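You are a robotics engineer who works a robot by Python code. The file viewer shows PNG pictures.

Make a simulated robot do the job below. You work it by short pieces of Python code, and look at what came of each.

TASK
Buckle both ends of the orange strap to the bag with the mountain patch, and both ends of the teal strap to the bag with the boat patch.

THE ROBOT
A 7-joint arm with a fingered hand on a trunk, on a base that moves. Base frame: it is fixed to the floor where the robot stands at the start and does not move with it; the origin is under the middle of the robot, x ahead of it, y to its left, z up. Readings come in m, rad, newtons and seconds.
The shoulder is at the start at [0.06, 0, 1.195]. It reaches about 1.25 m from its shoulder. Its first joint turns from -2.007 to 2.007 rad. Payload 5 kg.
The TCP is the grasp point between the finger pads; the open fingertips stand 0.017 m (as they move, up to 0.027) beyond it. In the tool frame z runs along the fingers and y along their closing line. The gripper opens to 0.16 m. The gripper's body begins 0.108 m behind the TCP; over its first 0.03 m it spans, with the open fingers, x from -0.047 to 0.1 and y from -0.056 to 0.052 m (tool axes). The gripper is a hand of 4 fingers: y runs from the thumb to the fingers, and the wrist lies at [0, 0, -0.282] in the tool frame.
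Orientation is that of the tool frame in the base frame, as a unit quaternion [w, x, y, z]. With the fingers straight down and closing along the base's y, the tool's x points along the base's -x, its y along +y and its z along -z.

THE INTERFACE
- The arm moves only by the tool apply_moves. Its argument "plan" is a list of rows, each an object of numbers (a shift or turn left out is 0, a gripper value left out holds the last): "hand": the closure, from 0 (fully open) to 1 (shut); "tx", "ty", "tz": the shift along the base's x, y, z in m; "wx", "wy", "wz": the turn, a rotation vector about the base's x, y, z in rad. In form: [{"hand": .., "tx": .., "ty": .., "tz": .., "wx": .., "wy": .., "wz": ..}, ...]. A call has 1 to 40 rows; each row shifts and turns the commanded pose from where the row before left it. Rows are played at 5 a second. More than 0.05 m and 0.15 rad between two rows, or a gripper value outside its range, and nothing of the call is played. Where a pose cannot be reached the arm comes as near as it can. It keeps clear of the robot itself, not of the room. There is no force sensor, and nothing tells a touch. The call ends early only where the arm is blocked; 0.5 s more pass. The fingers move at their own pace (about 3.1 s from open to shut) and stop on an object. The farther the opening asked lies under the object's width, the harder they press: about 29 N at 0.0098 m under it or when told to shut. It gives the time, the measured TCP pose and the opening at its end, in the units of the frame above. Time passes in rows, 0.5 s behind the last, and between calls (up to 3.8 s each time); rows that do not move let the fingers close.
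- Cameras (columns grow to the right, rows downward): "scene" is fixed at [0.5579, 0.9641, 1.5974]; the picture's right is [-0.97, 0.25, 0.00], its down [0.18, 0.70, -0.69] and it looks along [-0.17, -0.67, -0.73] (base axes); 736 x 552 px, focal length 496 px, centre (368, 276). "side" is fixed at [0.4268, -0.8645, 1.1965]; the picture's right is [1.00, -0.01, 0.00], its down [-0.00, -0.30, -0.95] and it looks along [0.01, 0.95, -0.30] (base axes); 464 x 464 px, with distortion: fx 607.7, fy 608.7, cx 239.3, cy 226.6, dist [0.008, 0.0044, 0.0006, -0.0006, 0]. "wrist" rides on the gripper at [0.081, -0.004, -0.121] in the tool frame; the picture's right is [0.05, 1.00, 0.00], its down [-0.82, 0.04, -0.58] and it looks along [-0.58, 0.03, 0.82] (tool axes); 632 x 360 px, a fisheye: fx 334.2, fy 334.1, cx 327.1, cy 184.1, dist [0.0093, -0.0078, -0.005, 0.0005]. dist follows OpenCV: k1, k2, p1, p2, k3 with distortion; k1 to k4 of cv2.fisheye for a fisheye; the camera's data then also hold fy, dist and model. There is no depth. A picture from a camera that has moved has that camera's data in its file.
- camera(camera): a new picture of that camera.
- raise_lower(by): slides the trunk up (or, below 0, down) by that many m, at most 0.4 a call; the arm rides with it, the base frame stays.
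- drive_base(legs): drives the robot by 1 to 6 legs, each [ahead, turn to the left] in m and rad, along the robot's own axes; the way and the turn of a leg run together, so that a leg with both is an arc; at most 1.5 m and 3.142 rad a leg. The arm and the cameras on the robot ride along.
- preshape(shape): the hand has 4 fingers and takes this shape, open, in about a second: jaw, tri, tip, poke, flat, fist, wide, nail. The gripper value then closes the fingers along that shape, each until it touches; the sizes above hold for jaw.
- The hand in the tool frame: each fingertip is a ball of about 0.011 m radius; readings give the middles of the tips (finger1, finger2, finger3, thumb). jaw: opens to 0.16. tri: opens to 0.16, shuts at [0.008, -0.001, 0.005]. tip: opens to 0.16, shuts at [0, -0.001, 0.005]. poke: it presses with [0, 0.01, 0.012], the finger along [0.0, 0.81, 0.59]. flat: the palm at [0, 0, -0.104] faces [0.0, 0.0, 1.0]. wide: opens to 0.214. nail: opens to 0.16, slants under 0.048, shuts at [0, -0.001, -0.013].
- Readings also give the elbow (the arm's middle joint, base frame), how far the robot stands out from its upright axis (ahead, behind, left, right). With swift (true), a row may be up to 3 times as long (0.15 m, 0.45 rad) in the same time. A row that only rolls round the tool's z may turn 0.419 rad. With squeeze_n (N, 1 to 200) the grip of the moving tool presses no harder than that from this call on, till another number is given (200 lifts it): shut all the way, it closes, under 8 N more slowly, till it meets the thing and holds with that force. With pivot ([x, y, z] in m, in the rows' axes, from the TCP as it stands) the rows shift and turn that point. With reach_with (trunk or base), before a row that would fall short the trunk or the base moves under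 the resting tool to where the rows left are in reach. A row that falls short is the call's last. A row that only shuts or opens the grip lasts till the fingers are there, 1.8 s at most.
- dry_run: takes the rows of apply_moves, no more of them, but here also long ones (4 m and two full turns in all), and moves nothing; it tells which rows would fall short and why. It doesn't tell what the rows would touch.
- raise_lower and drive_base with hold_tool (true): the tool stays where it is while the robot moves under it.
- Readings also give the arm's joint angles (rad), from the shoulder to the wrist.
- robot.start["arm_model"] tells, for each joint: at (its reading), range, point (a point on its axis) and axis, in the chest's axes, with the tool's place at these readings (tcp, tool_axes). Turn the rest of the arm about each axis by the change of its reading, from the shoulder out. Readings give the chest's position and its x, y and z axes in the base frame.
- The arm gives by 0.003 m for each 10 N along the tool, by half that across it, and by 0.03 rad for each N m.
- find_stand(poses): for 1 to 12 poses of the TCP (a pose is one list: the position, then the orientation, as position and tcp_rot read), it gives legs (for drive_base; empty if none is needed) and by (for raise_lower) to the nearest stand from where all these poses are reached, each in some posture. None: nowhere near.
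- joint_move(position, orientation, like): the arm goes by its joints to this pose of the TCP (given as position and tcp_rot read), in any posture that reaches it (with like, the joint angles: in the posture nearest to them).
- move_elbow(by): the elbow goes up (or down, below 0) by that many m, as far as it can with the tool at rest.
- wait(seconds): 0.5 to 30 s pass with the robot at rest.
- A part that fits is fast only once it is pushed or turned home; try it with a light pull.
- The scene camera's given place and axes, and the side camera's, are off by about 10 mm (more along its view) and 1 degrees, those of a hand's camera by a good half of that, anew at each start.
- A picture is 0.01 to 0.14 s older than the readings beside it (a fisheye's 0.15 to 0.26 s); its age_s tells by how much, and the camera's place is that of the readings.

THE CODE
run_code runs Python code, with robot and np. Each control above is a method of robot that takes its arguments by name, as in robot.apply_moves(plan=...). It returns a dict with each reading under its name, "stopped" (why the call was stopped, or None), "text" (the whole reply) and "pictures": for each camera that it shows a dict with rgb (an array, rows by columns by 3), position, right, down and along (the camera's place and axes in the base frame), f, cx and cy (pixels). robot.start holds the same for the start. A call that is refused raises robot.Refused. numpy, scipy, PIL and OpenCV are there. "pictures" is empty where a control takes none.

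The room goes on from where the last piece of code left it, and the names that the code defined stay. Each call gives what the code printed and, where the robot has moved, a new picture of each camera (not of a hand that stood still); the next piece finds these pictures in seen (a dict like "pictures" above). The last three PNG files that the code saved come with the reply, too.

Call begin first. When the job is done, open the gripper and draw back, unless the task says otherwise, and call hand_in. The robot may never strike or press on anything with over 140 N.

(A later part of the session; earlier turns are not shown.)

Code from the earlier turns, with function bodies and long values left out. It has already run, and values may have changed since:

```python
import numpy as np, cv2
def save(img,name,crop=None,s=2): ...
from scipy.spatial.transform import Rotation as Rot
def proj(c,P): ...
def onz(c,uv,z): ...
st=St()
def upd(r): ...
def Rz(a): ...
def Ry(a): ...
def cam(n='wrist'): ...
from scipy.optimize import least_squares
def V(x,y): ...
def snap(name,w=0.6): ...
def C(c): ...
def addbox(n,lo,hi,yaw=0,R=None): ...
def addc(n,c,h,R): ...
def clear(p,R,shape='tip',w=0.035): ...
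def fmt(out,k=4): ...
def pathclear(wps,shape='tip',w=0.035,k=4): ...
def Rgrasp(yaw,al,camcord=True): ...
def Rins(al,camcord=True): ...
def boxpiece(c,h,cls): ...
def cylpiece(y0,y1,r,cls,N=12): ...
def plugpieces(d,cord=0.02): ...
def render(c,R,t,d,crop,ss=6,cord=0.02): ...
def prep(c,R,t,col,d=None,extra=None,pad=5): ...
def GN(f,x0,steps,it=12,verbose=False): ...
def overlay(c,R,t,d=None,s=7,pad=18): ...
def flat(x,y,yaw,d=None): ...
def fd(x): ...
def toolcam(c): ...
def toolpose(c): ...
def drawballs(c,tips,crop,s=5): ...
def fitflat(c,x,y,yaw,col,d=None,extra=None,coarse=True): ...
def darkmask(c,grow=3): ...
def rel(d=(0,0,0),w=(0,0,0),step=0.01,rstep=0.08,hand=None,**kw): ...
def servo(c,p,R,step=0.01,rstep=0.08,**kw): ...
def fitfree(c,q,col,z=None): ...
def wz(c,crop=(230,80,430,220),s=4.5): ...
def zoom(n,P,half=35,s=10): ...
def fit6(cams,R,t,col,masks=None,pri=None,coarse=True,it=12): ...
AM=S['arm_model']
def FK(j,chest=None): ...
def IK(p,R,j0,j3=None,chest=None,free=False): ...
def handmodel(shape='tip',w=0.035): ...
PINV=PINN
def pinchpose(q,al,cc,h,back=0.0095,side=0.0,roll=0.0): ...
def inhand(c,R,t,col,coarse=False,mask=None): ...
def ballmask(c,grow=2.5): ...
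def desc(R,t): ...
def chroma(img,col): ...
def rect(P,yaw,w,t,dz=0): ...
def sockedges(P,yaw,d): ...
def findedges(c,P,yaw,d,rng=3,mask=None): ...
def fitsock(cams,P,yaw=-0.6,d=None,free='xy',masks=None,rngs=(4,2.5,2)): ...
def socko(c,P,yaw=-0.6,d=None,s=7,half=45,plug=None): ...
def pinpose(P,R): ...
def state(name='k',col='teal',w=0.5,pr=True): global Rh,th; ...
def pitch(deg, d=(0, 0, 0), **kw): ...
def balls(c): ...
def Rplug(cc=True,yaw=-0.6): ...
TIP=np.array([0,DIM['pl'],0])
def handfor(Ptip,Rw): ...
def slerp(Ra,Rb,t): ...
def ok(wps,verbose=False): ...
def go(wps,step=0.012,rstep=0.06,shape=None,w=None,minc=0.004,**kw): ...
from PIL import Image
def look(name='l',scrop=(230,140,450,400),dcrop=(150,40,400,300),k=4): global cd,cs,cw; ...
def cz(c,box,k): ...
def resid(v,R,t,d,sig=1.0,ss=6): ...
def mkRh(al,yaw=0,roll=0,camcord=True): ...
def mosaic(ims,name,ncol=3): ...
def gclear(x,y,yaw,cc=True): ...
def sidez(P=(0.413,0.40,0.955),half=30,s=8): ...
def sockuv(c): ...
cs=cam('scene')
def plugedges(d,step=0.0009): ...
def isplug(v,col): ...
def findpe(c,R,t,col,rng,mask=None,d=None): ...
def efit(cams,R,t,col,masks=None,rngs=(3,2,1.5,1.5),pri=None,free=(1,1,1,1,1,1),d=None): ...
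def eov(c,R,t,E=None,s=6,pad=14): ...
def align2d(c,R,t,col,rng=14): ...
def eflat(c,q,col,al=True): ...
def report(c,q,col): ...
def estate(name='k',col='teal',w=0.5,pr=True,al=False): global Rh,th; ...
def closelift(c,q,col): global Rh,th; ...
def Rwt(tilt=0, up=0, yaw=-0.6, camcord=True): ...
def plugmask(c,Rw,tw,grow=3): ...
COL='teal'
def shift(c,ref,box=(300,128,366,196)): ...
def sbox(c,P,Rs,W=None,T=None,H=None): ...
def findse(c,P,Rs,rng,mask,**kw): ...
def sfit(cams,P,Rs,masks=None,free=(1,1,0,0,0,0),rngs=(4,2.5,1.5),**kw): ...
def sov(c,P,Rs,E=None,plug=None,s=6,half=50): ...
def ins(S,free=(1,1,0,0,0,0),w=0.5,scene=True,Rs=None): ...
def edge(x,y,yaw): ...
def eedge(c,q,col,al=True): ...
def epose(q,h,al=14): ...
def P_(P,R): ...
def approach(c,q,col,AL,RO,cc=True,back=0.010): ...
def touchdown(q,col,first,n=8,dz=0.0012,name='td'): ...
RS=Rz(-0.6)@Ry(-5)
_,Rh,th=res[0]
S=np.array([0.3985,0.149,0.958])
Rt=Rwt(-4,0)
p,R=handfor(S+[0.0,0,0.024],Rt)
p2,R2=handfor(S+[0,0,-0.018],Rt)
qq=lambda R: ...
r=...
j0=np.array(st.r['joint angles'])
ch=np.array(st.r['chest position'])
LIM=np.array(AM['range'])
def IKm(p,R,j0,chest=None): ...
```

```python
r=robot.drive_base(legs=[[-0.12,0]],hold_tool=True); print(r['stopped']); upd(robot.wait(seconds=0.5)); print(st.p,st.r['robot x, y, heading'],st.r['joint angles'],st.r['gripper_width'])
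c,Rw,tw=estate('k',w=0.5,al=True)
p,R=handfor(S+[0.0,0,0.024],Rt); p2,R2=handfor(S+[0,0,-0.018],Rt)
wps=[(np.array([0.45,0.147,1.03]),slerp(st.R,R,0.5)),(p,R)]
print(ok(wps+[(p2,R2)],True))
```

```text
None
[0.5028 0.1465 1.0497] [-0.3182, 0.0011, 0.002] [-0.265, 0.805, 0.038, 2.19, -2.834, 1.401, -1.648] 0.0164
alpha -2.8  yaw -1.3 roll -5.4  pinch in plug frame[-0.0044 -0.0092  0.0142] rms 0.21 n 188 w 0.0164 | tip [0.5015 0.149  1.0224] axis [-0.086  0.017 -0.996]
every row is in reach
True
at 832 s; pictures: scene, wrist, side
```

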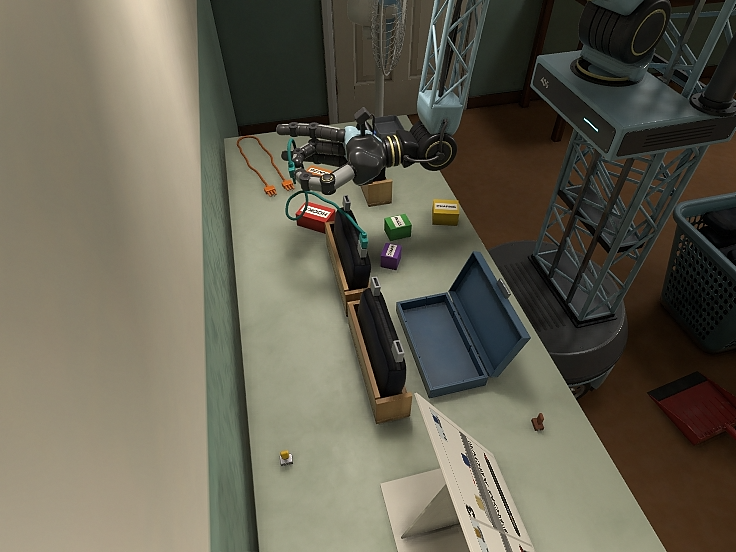

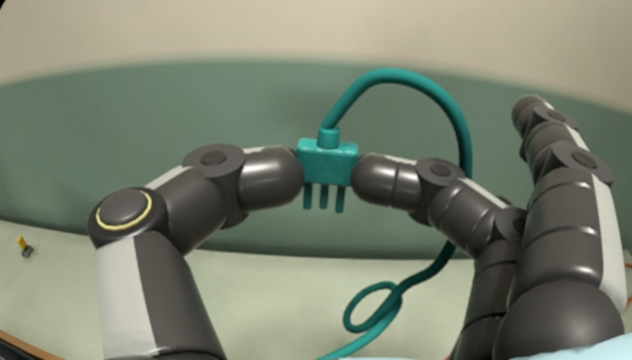

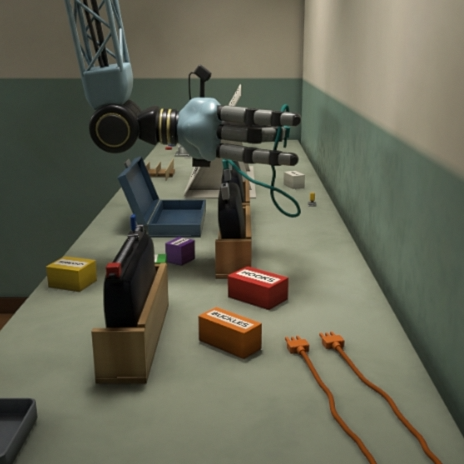

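```python
go(wps,step=0.007,rstep=0.03)
c,Rw,tw=estate('k',w=0.5,al=True); Image.fromarray(estate.im).save('o.png'); ins.ref=c
c,Rw,tw,P=ins(S); mosaic([ins.raw,ins.im,ins.scn],'m.png'); print(st.r['joint angles'])
```

```text
alpha -0.8  yaw -0.8 roll -2.1  pinch in plug frame[-0.0036 -0.0103  0.0163] rms 0.21 n 200 w 0.0162 | tip [0.3991 0.1468 0.98  ] axis [ 0.106 -0.012 -0.994]
sock [0.3949 0.1484 0.958 ] res 0.30 n 48 | tip-sock [ 4.2 -1.6 22. ] | ray [40.  -0.3] yaw 2.5 axis [ 0.106 -0.012 -0.994] slip [ 0.02 -0.01  1.  ] w 0.0162
[-0.522, 1.005, -0.201, 2.356, -2.782, 1.833, -1.37]
at 846 s; pictures: scene, wrist, side, o.png, m.png
```

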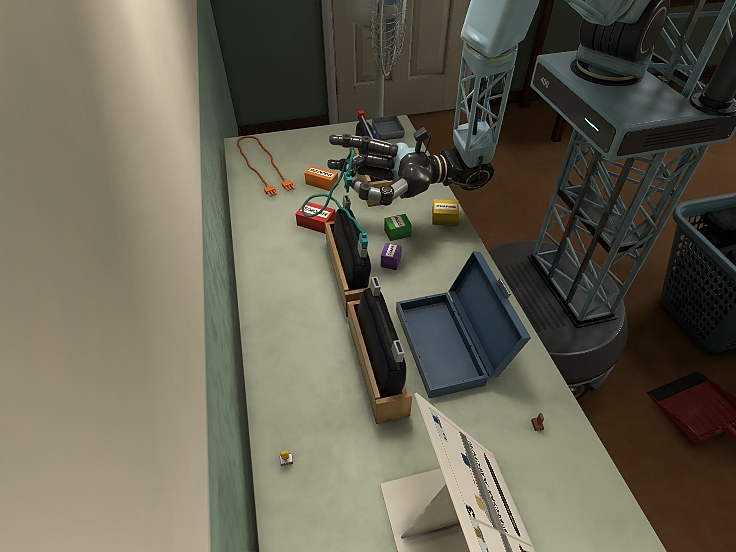

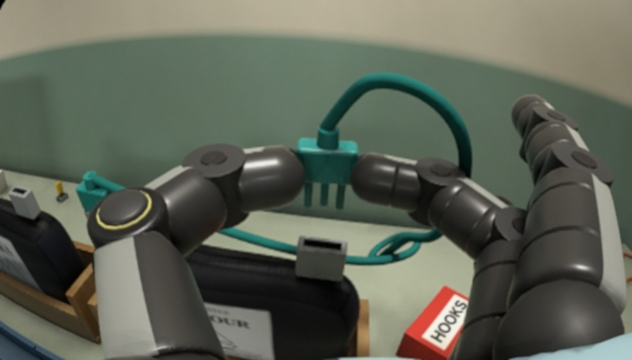

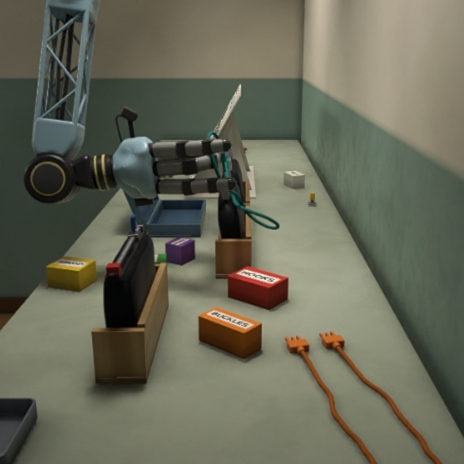

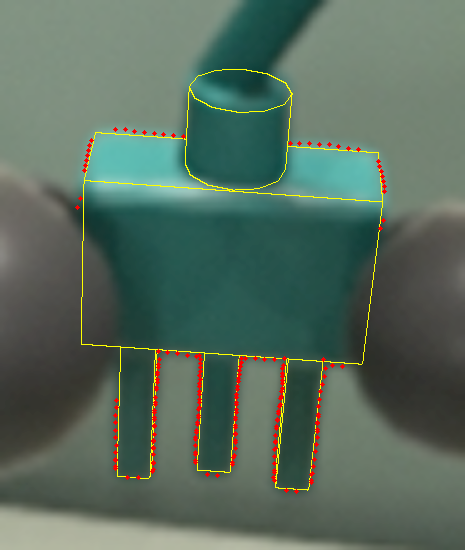

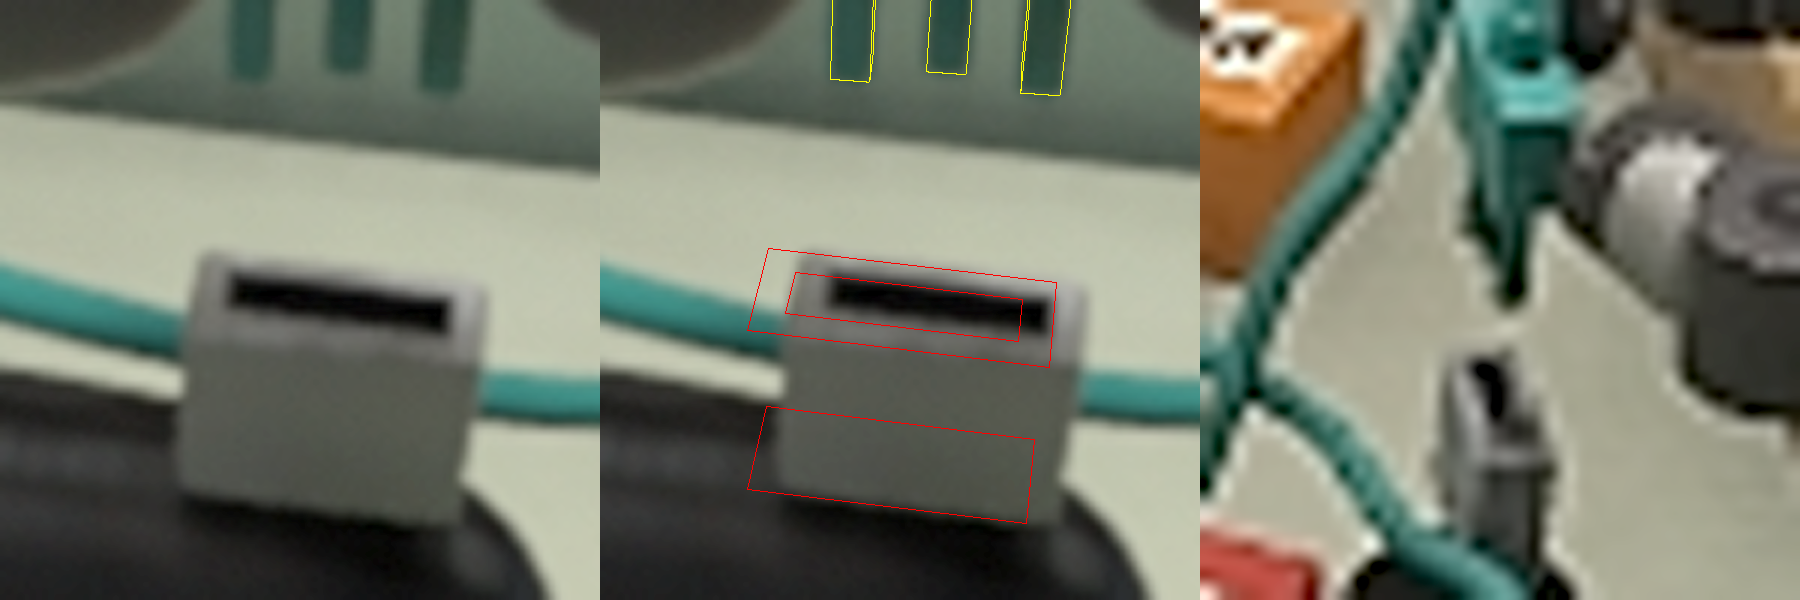

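```python
m=plugmask(c,Rw,tw,2); ims=[]
for fr in ((1,1,0,0,0,0),(1,1,1,0,0,1),(1,1,1,1,1,1)):
    P2,R2_,rms,n=sfit([C(c)],[0.3955,0.1455,0.958],RS,[m],free=fr,rngs=(4,3,2,1.5)); print(P2,np.degrees(Rot.from_matrix(R2_).as_rotvec()).round(1),round(rms,2),n,round(sfit.b,2))
ims.append(sov(C(c),P2,R2_,sfit.E[0],(Rw,tw)))
print(fitsock([C(c)],[0.3955,0.1455,0.958],-0.6,free='xyza',masks=[m])[:2],fitsock([C(c)],[0.3955,0.1455,0.958],-0.6,free='xya',masks=[m])[:2])
s_=ins.sc; Ps,_,rms,n=sfit([C(s_)],[0.3986,0.1514,0.958],RS,free=(1,1,0,0,0,0),rngs=(2,1.5)); print('scene sock',Ps,rms,n)
ims.append(sov(C(s_),Ps,RS,None,(Rw,tw+Ps-np.array([0.3955,0.1455,0.958])),s=10,half=30))
mosaic(ims,'m.png')
```

```text
[0.3944 0.1456 0.958 ] [-0.  -5.  -0.6] 0.73 100 -0.46
[0.3714 0.1448 0.9756] [-0.1 -5.  -1.5] 0.51 17 -0.03
[0.3929 0.1456 0.9571] [  0.2 -13.6  -1.2] 0.35 106 -0.04
(array([0.3991, 0.1456, 0.9554]), np.float64(-0.06725955778852516)) (array([0.3958, 0.1456, 0.958 ]), np.float64(-0.061571203924903395))
scene sock [0.3981 0.1509 0.958 ] 0.5624571858759702 120
at 846 s; pictures: m.png
```

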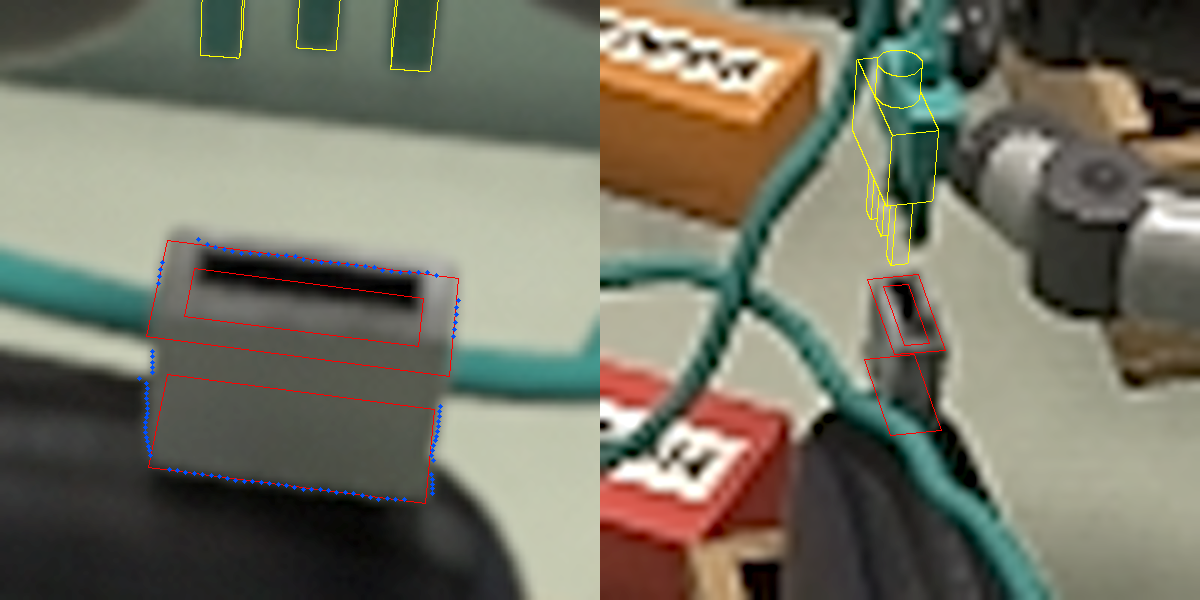

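```python
P=np.array([0.399,0.1456,0.9555]); RS=Rz(-0.2)@Ry(-5)
def ins2(S,w=0.5,refit=False,mode='rim'):
    global Rh,th
    c=snap('i',w)
    if refit:
        R_,t_,rms,n=efit([toolcam(c)],Rh,th,COL,[ballmask(c,1.5)],free=refit,rngs=(2,1.5)); print('  ',desc(R_,t_),round(rms,2),n); Rh,th=R_,t_
    p0,R_=toolpose(c); Rw=R_@Rh; tw=p0+R_@th; m=plugmask(c,Rw,tw,2)
    P1,yw,d,res1,n1=fitsock([C(c)],S,np.degrees(np.arctan2(RS[1,0],RS[0,0])),free='xy',masks=[m],rngs=(3,2,1.5))
    P2,_,res2,n2=sfit([C(c)],S,RS,[m],rngs=(2.5,1.5))
    P=P1 if mode=='rim' else P2
    tip=tw+Rw@TIP; o=C(c)['position']; v=(tip-o)/np.linalg.norm(tip-o); hit=tip+v*(P[2]-tip[2])/v[2]
    print('rim',P1,n1,'sil',P2,'%.2f'%res2,n2,'| tip-sock',((tip-P)*1e3).round(1),'| ray',((hit-P)*1e3).round(1)[:2],'yaw %.1f'%(np.degrees(np.arctan2(-Rw[0,0]*np.sign(Rw[1,0]),abs(Rw[1,0])))),'axis',Rw[:,1].round(3),'slip',shift(c,ins.ref),'w',st.r['gripper_width'])
    u,vv=proj(C(c),P)[0].astype(int); ins.im=sov(C(c),P,RS,None,(Rw,tw)); ins.raw=wz(c,(u-50,vv-50,u+50,vv+50),6); ins.v=v; ins.hit=hit; ins.tip=tip
    s_=cam('scene'); ins.sc=s_; u,vv=proj(C(s_),P)[0].astype(int); ins.scn=wz(s_,(u-20,vv-26,u+20,vv+14),15)
    return c,Rw,tw,P
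v=np.array([0.80,0.04,-0.6]); p,R=handfor(P-v*(0.0045/0.6),Rwt(-5,0,-0.2)); servo(c,p,R,step=0.004,rstep=0.03)
c,Rw,tw,P=ins2(P); mosaic([ins.raw,ins.im,ins.scn],'m.png')
```

```text
rim [0.4006 0.146  0.9555] 13 sil [0.3989 0.1457 0.9555] 0.49 74 | tip-sock [-7.9 -0.5  4.3] | ray [-1.1 -0.5] yaw -0.1 axis [ 0.085  0.    -0.996] slip [ 0.13 -0.81  0.99] w 0.0158
at 855 s; pictures: scene, wrist, side, m.png
```

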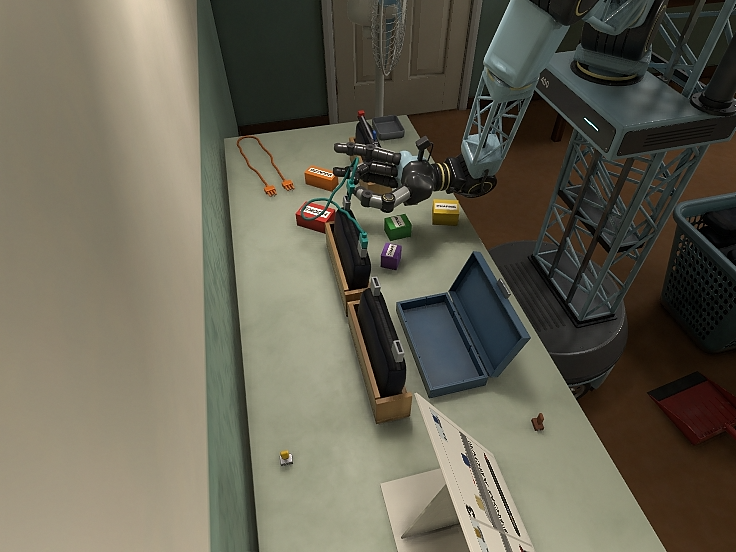

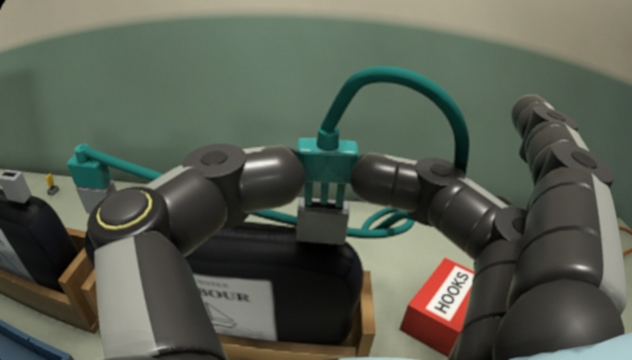

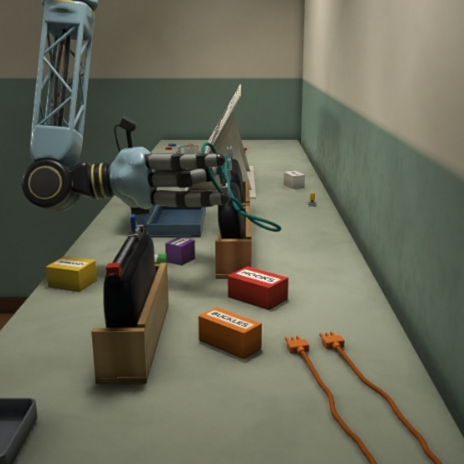

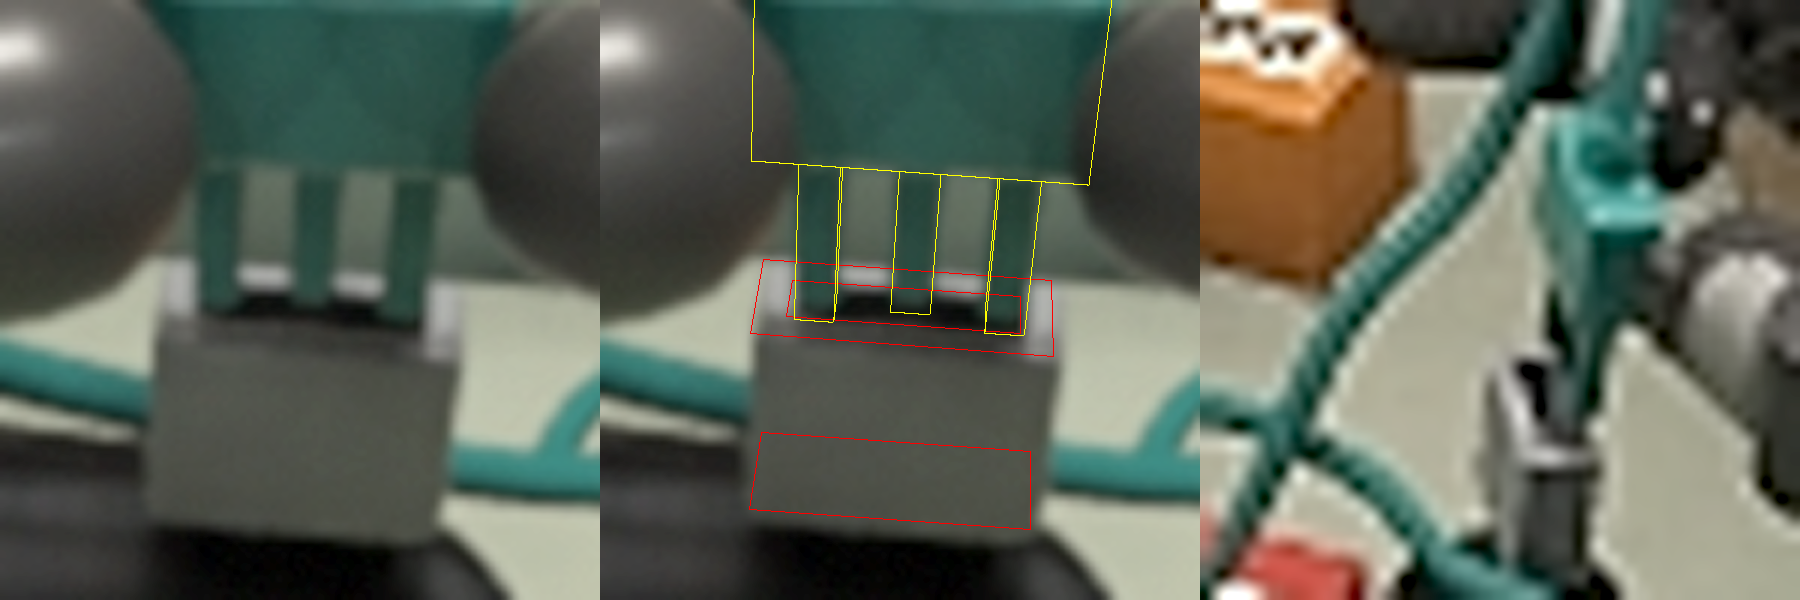

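```python
ins.ref=c
Rh=Rot.from_euler('y',1.5,degrees=True).as_matrix()@Rh; th=th+np.array([0.0003,0,0.0003])
rel([0.0052,0.0002,-0.0036],step=0.0015); c,Rw,tw,P=ins2(P,mode='sil'); ims=[ins.raw,ins.im,ins.scn]
mosaic(ims,'m.png')
```

```text
rim [0.4009 0.1452 0.9555] 13 sil [0.3991 0.1455 0.9555] 0.47 79 | tip-sock [-0.3  0.3  1.6] | ray [2.3 0.3] yaw 0.2 axis [ 0.112  0.002 -0.994] slip [ 0.03 -0.14  0.99] w 0.0158
at 862 s; pictures: scene, wrist, side, m.png
```

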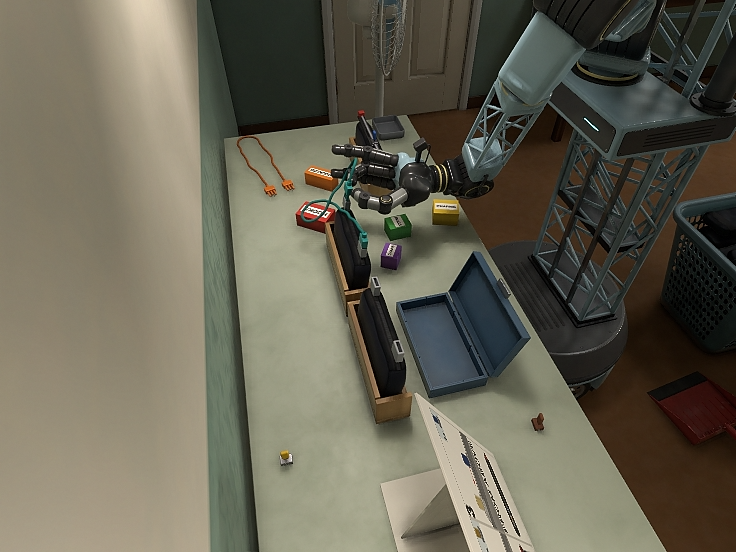

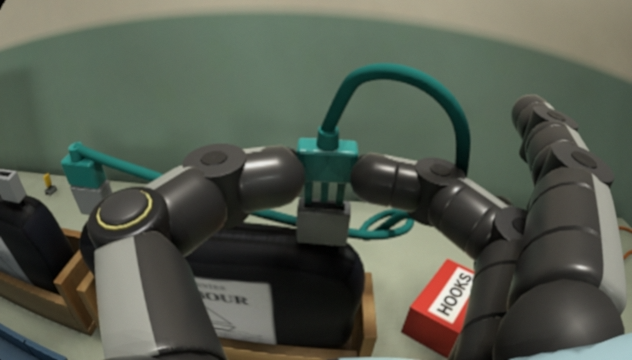

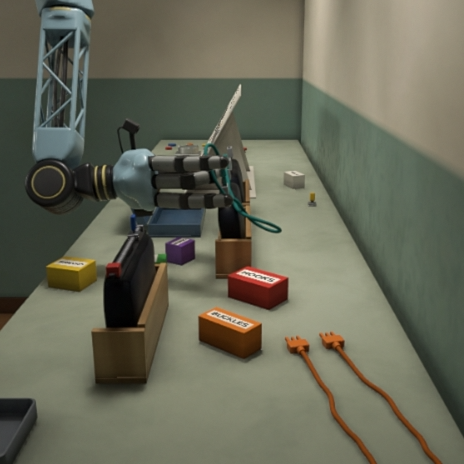

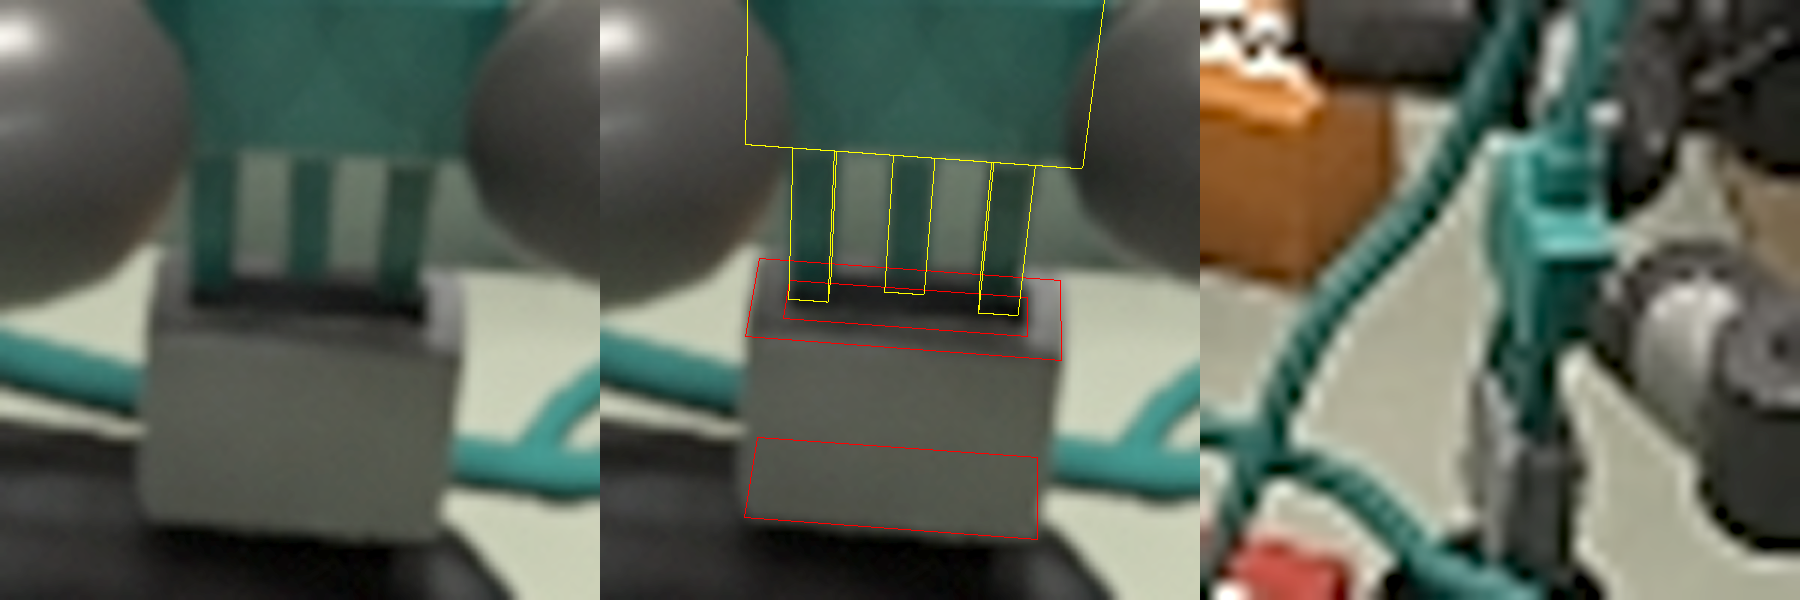

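```python
ims=[]
for k,d in enumerate(([0.0,-0.0002,-0.0035],[0.0002,0,-0.0025],[0.0003,0,-0.003])):
    d=np.array(d); 
    if k: d[1]-=0.6*(ins.tip-P)[1]
    rel(d,step=0.001); c,Rw,tw,P=ins2(P,mode='sil'); ims+=[ins.raw]; s=shift(c,ins.ref)
    if abs(s[1])>1.2 or abs(s[0])>1: break
mosaic(ims+[ins.scn],'m.png',4)
```

```text
rim [0.3971 0.1448 0.9555] 3 sil [0.3991 0.1465 0.9555] 0.47 76 | tip-sock [-1.  -0.2 -1.5] | ray [-3.4 -0.3] yaw 0.1 axis [ 0.11   0.002 -0.994] slip [ 0.62 -0.68  0.99] w 0.0149
rim [0.3999 0.1465 0.9555] 2 sil [0.4015 0.1458 0.9555] 0.47 70 | tip-sock [-2.8 -0.1 -3. ] | ray [-7.5 -0.1] yaw 0.1 axis [ 0.111  0.001 -0.994] slip [ 0.42 -0.91  0.98] w 0.0138
rim [0.4004 0.1466 0.9555] 4 sil [0.4021 0.1467 0.9555] 0.44 69 | tip-sock [-3.2 -0.1 -4.4] | ray [-10.1  -0.1] yaw 0.2 axis [ 0.116  0.004 -0.993] slip [ 0.58 -1.28  0.98] w 0.0137
at 867 s; pictures: scene, wrist, side, m.png
```

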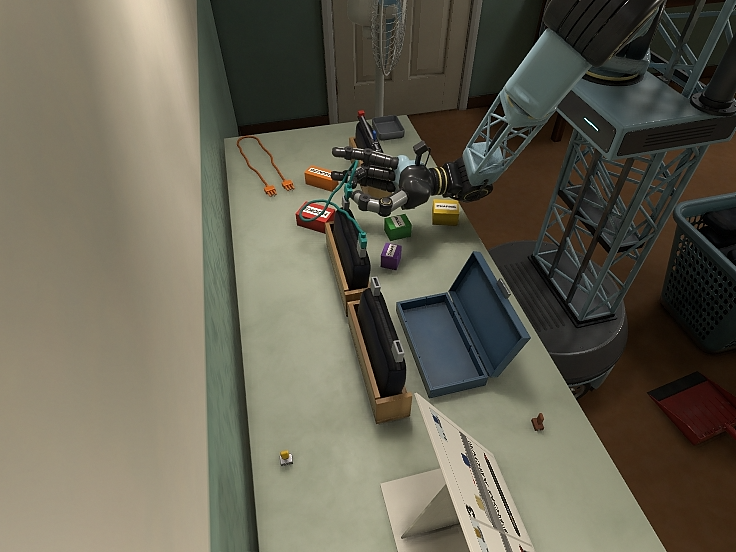

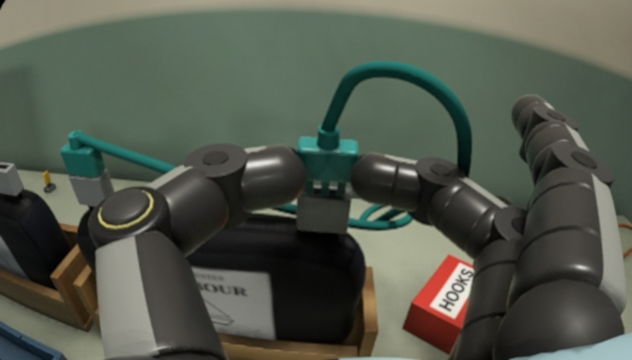

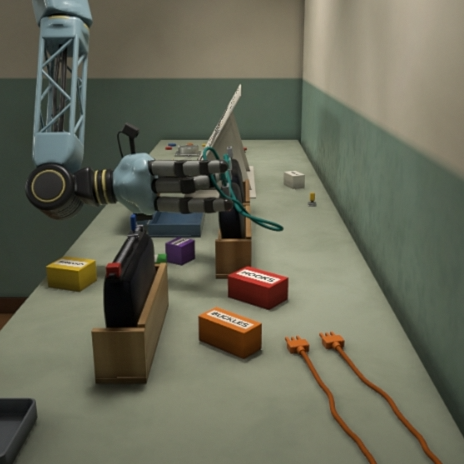

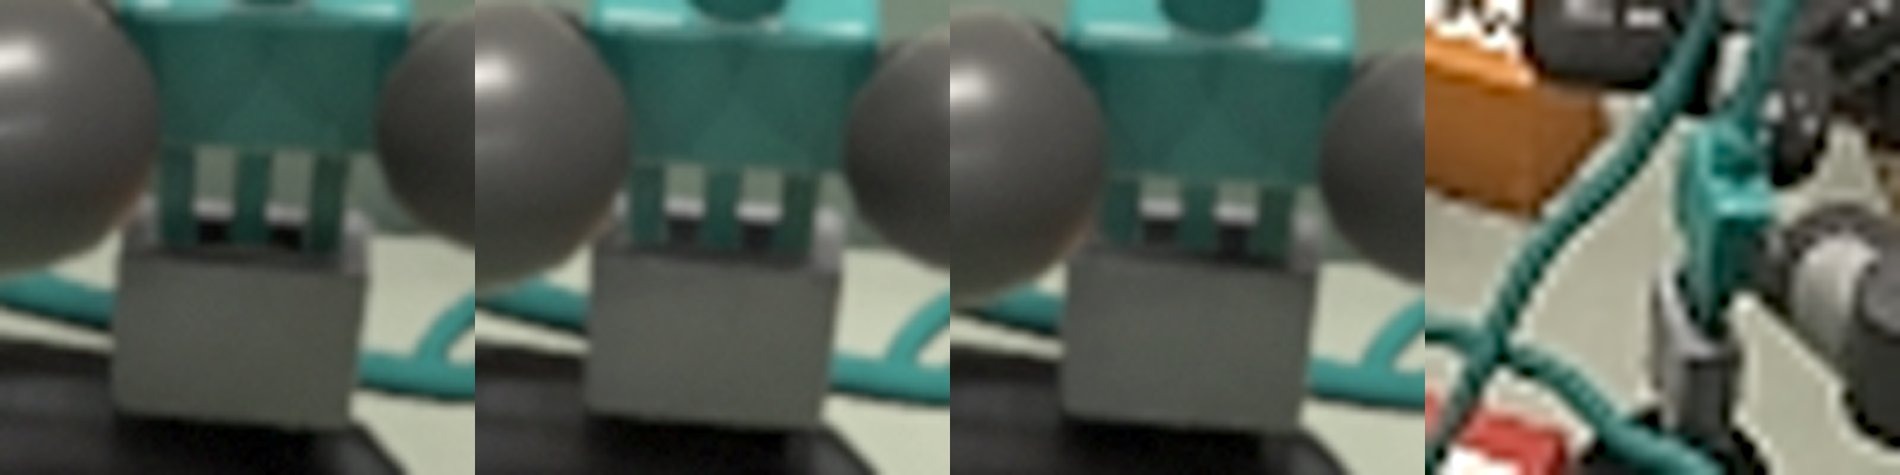

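```python
ims=[]
for k in range(4):
    rel([0.0002,0,-0.003],step=0.0015); c=snap('i',0.5); s=shift(c,ins.ref); ims.append(wz(c,(275,110,385,250),4)); print(st.p,s,st.r['gripper_width'])
    if abs(s[1])>4 or abs(s[0])>2.5 or st.r['gripper_width']<0.009: break
mosaic(ims,'m.png',4)
```

```text
[0.3935 0.145  0.9732] [ 0.73 -1.77  0.96] 0.0137
[0.3928 0.1435 0.9744] [ 0.66 -1.63  0.94] 0.0137
[0.3921 0.1436 0.9718] [ 0.75 -1.63  0.92] 0.0137
[0.3941 0.1453 0.9638] [  5.     -10.       0.5455] 0.0029
at 873 s; pictures: scene, wrist, side, m.png
```

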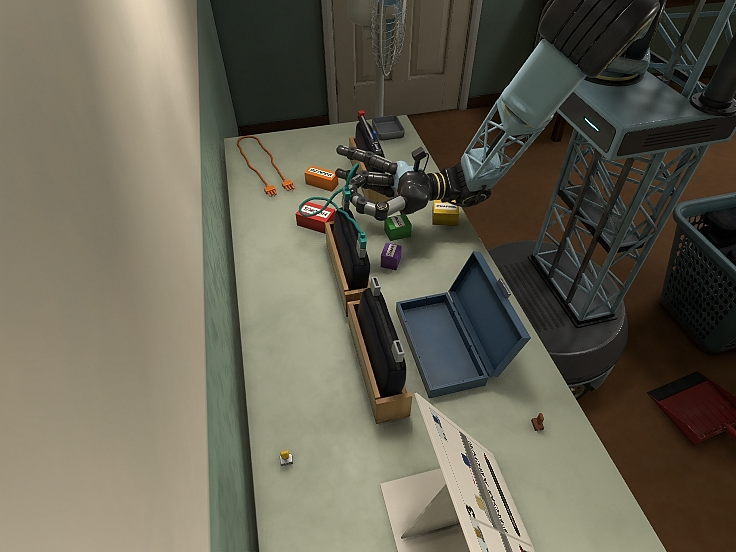

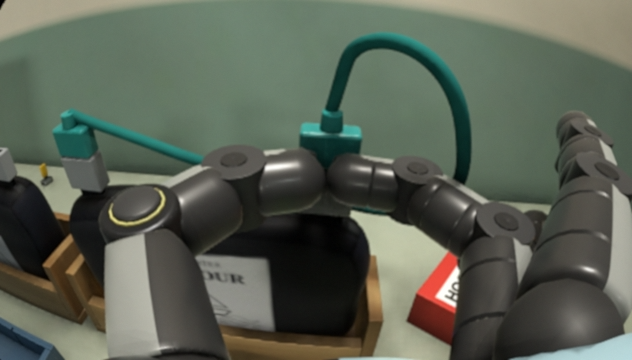

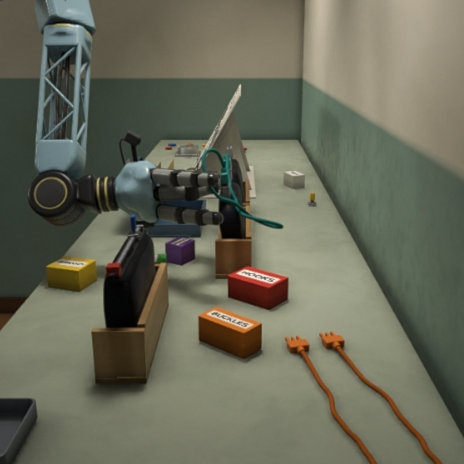

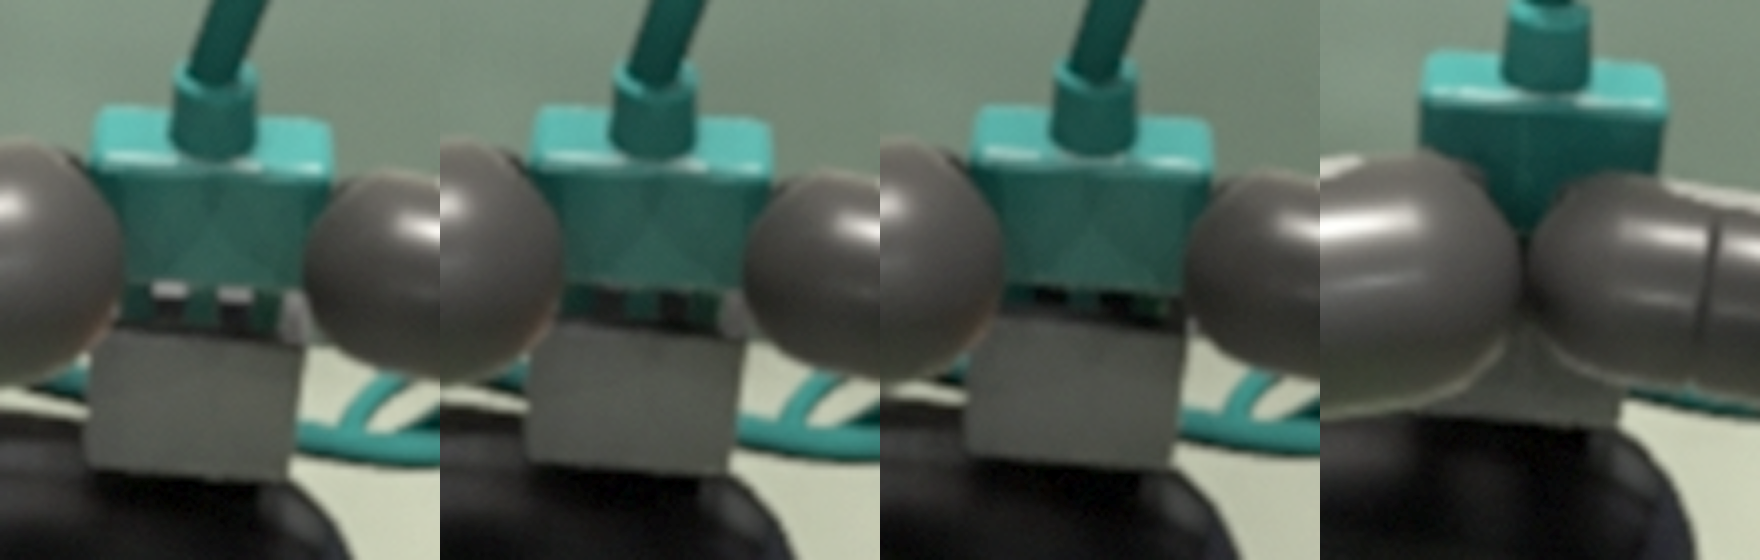

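```python
p0,R_=toolpose(c); 
upd(robot.apply_moves(plan=[{'hand':0.74,'tx':-0.002},{'tz':0.005},{'tz':0.005},{}]))
c=snap('i',0.6); cc=C(c)
Rw0=Rwt(-4,0,-0.2); tw0=np.array([0.403,0.146,0.9555+0.006]); tw0,_=align2d(cc,Rw0,tw0,'teal')
Rw,tw,rms,n=efit([cc],Rw0,tw0,'teal',[ballmask(c,1.5)],free=(1,1,1,0,1,1)); print(tw,Rw[:,1],rms,n)
P,_,res,n=sfit([cc],[0.403,0.146,0.9555],RS,[plugmask(c,Rw,tw,2)],rngs=(4,2.5,1.5)); print(P,res,n)
mosaic([wz(c,(265,100,395,250),5),sov(cc,P,RS,sfit.E[0],(Rw,tw),s=5,half=70),zoom('scene',P,22,15)],'m.png'); print(st.p,st.r['joint angles'])
```

```text
[0.4032 0.1449 0.9579] [ 0.0697  0.0053 -0.9976] 0.3463872390891207 39
[0.397  0.1453 0.9555] 0.3732649595248479 73
[0.3918 0.1431 0.9734] [-0.843, 1.166, -0.473, 2.318, -2.546, 1.672, -1.063]
at 875 s; pictures: scene, wrist, side, m.png
```

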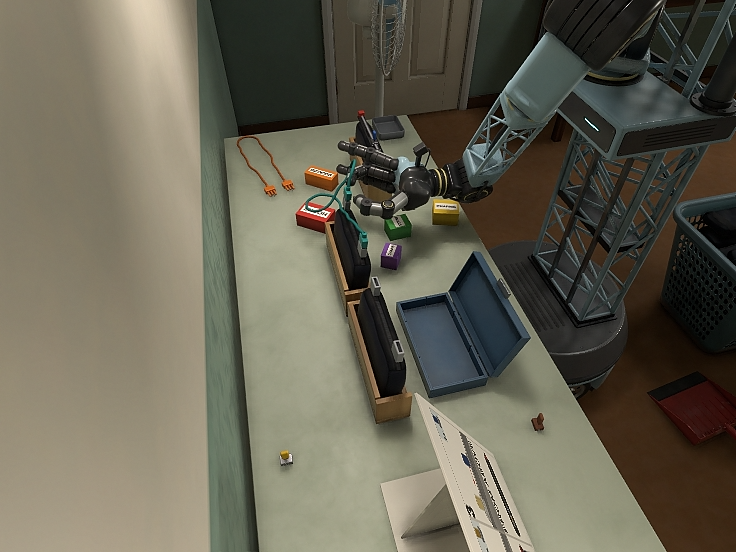

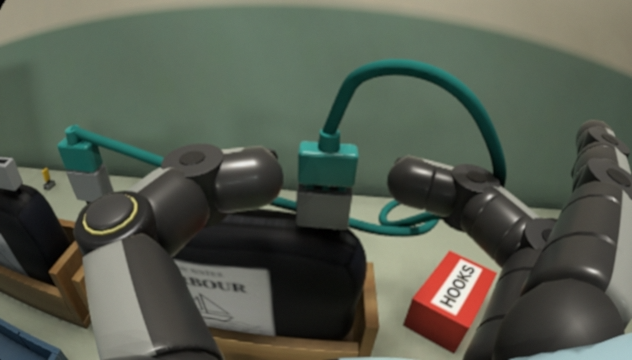

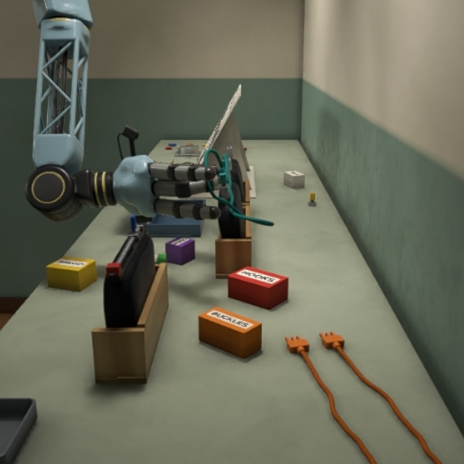

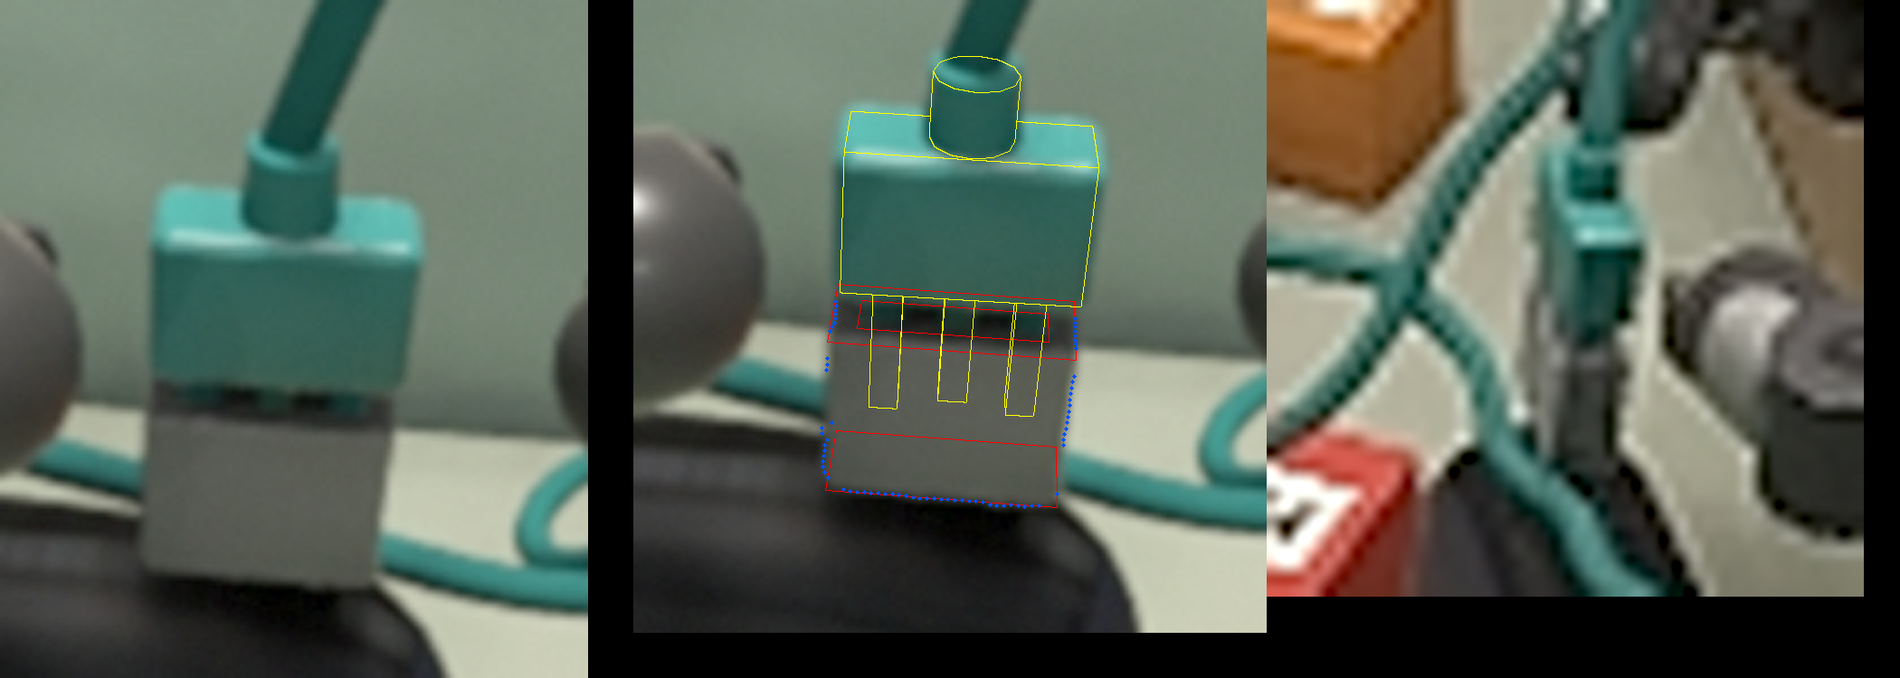

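```python
Pp=np.array([0.3958-0.002,0.1447,0.9705]); p,R=pinpose(Pp,Rins(0))
servo(c,p,R,step=0.003,rstep=0.03); c=snap('i',0.5); ims=[wz(c,(255,110,405,260),3)]; p0,R_=toolpose(c); print(p0+R_@PINV)
upd(robot.apply_moves(plan=[{'hand':1.0},{},{}],squeeze_n=6)); upd(robot.apply_moves(plan=[{},{},{}],squeeze_n=24))
c=snap('i',0.5); ims.append(wz(c,(255,110,405,260),3)); print(st.r['gripper_width'],st.r['fingertips'],st.p); ins.ref=c
for k in range(2):
    rel([0.0002,0,-0.0025],step=0.001); c=snap('i',0.5); s=shift(c,ins.ref); ims.append(wz(c,(255,110,405,260),3)); print(st.p,s,st.r['gripper_width'])
mosaic(ims,'m.png',4)
```

```text
[0.3936 0.1453 0.9693]
0.0207 [[0.03, 0.0946, 0.0056], [0.0008, 0.0199, -0.0115], [-0.0307, 0.0948, 0.0042], [-0.0007, -0.0231, -0.0148]] [0.4063 0.1475 0.9708]
[0.4064 0.1474 0.9693] [-0.05 -0.43  0.98] 0.0207
[0.4067 0.147  0.9688] [ 0.2  -1.11  0.99] 0.0207
at 885 s; pictures: scene, wrist, side, m.png
```

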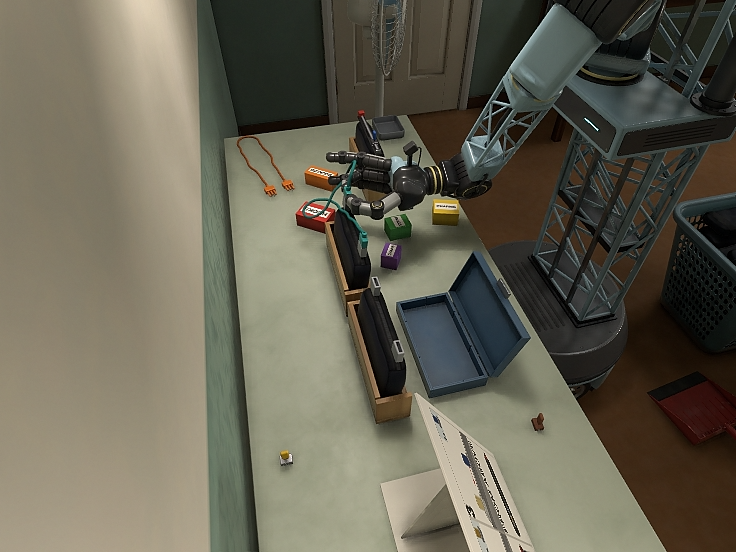

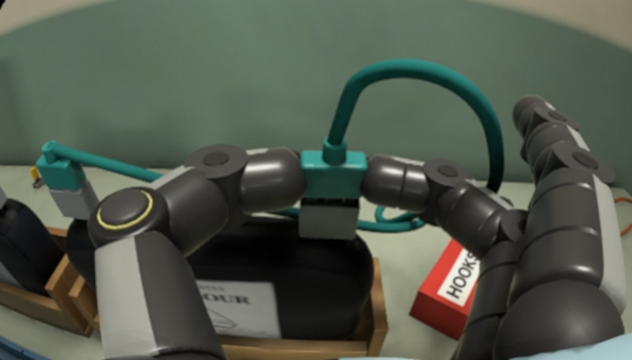

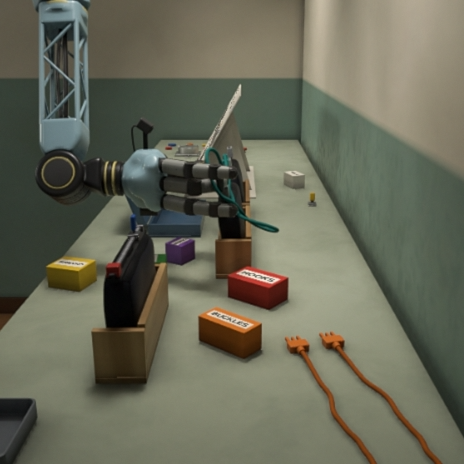

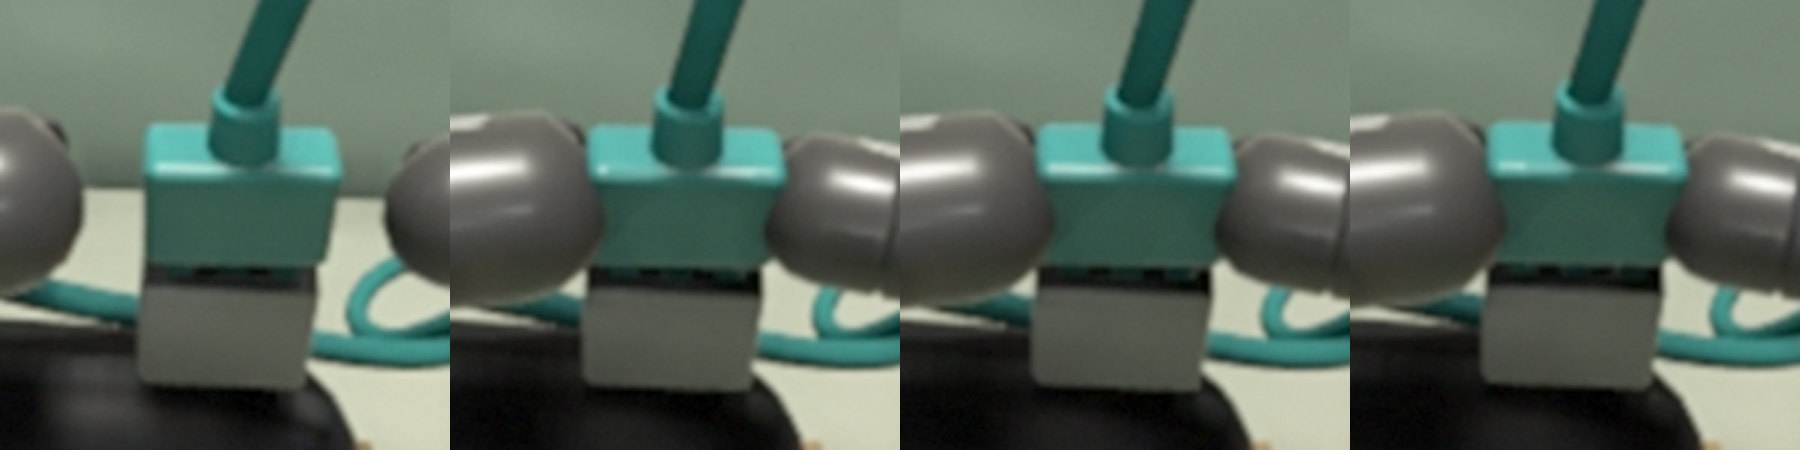

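```python
ims=[]
for k in range(4):
    rel([0.0002,0,-0.002],step=0.001); c=snap('i',0.5); s=shift(c,ins.ref); ims.append(wz(c,(275,125,385,250),4)); print(st.p,s,st.r['gripper_width'])
    if abs(s[1])>3.5 or abs(s[0])>2: break
mosaic(ims,'m.png',4)
```

```text
[0.408  0.1458 0.9662] [ 0.2  -1.09  0.99] 0.0207
[0.4089 0.1463 0.9662] [ 0.15 -1.04  0.99] 0.0207
[0.4079 0.1465 0.9648] [ 0.31 -1.33  0.99] 0.0208
[0.4078 0.1459 0.9655] [ 0.47 -1.85  0.97] 0.0208
at 890 s; pictures: scene, wrist, side, m.png
```

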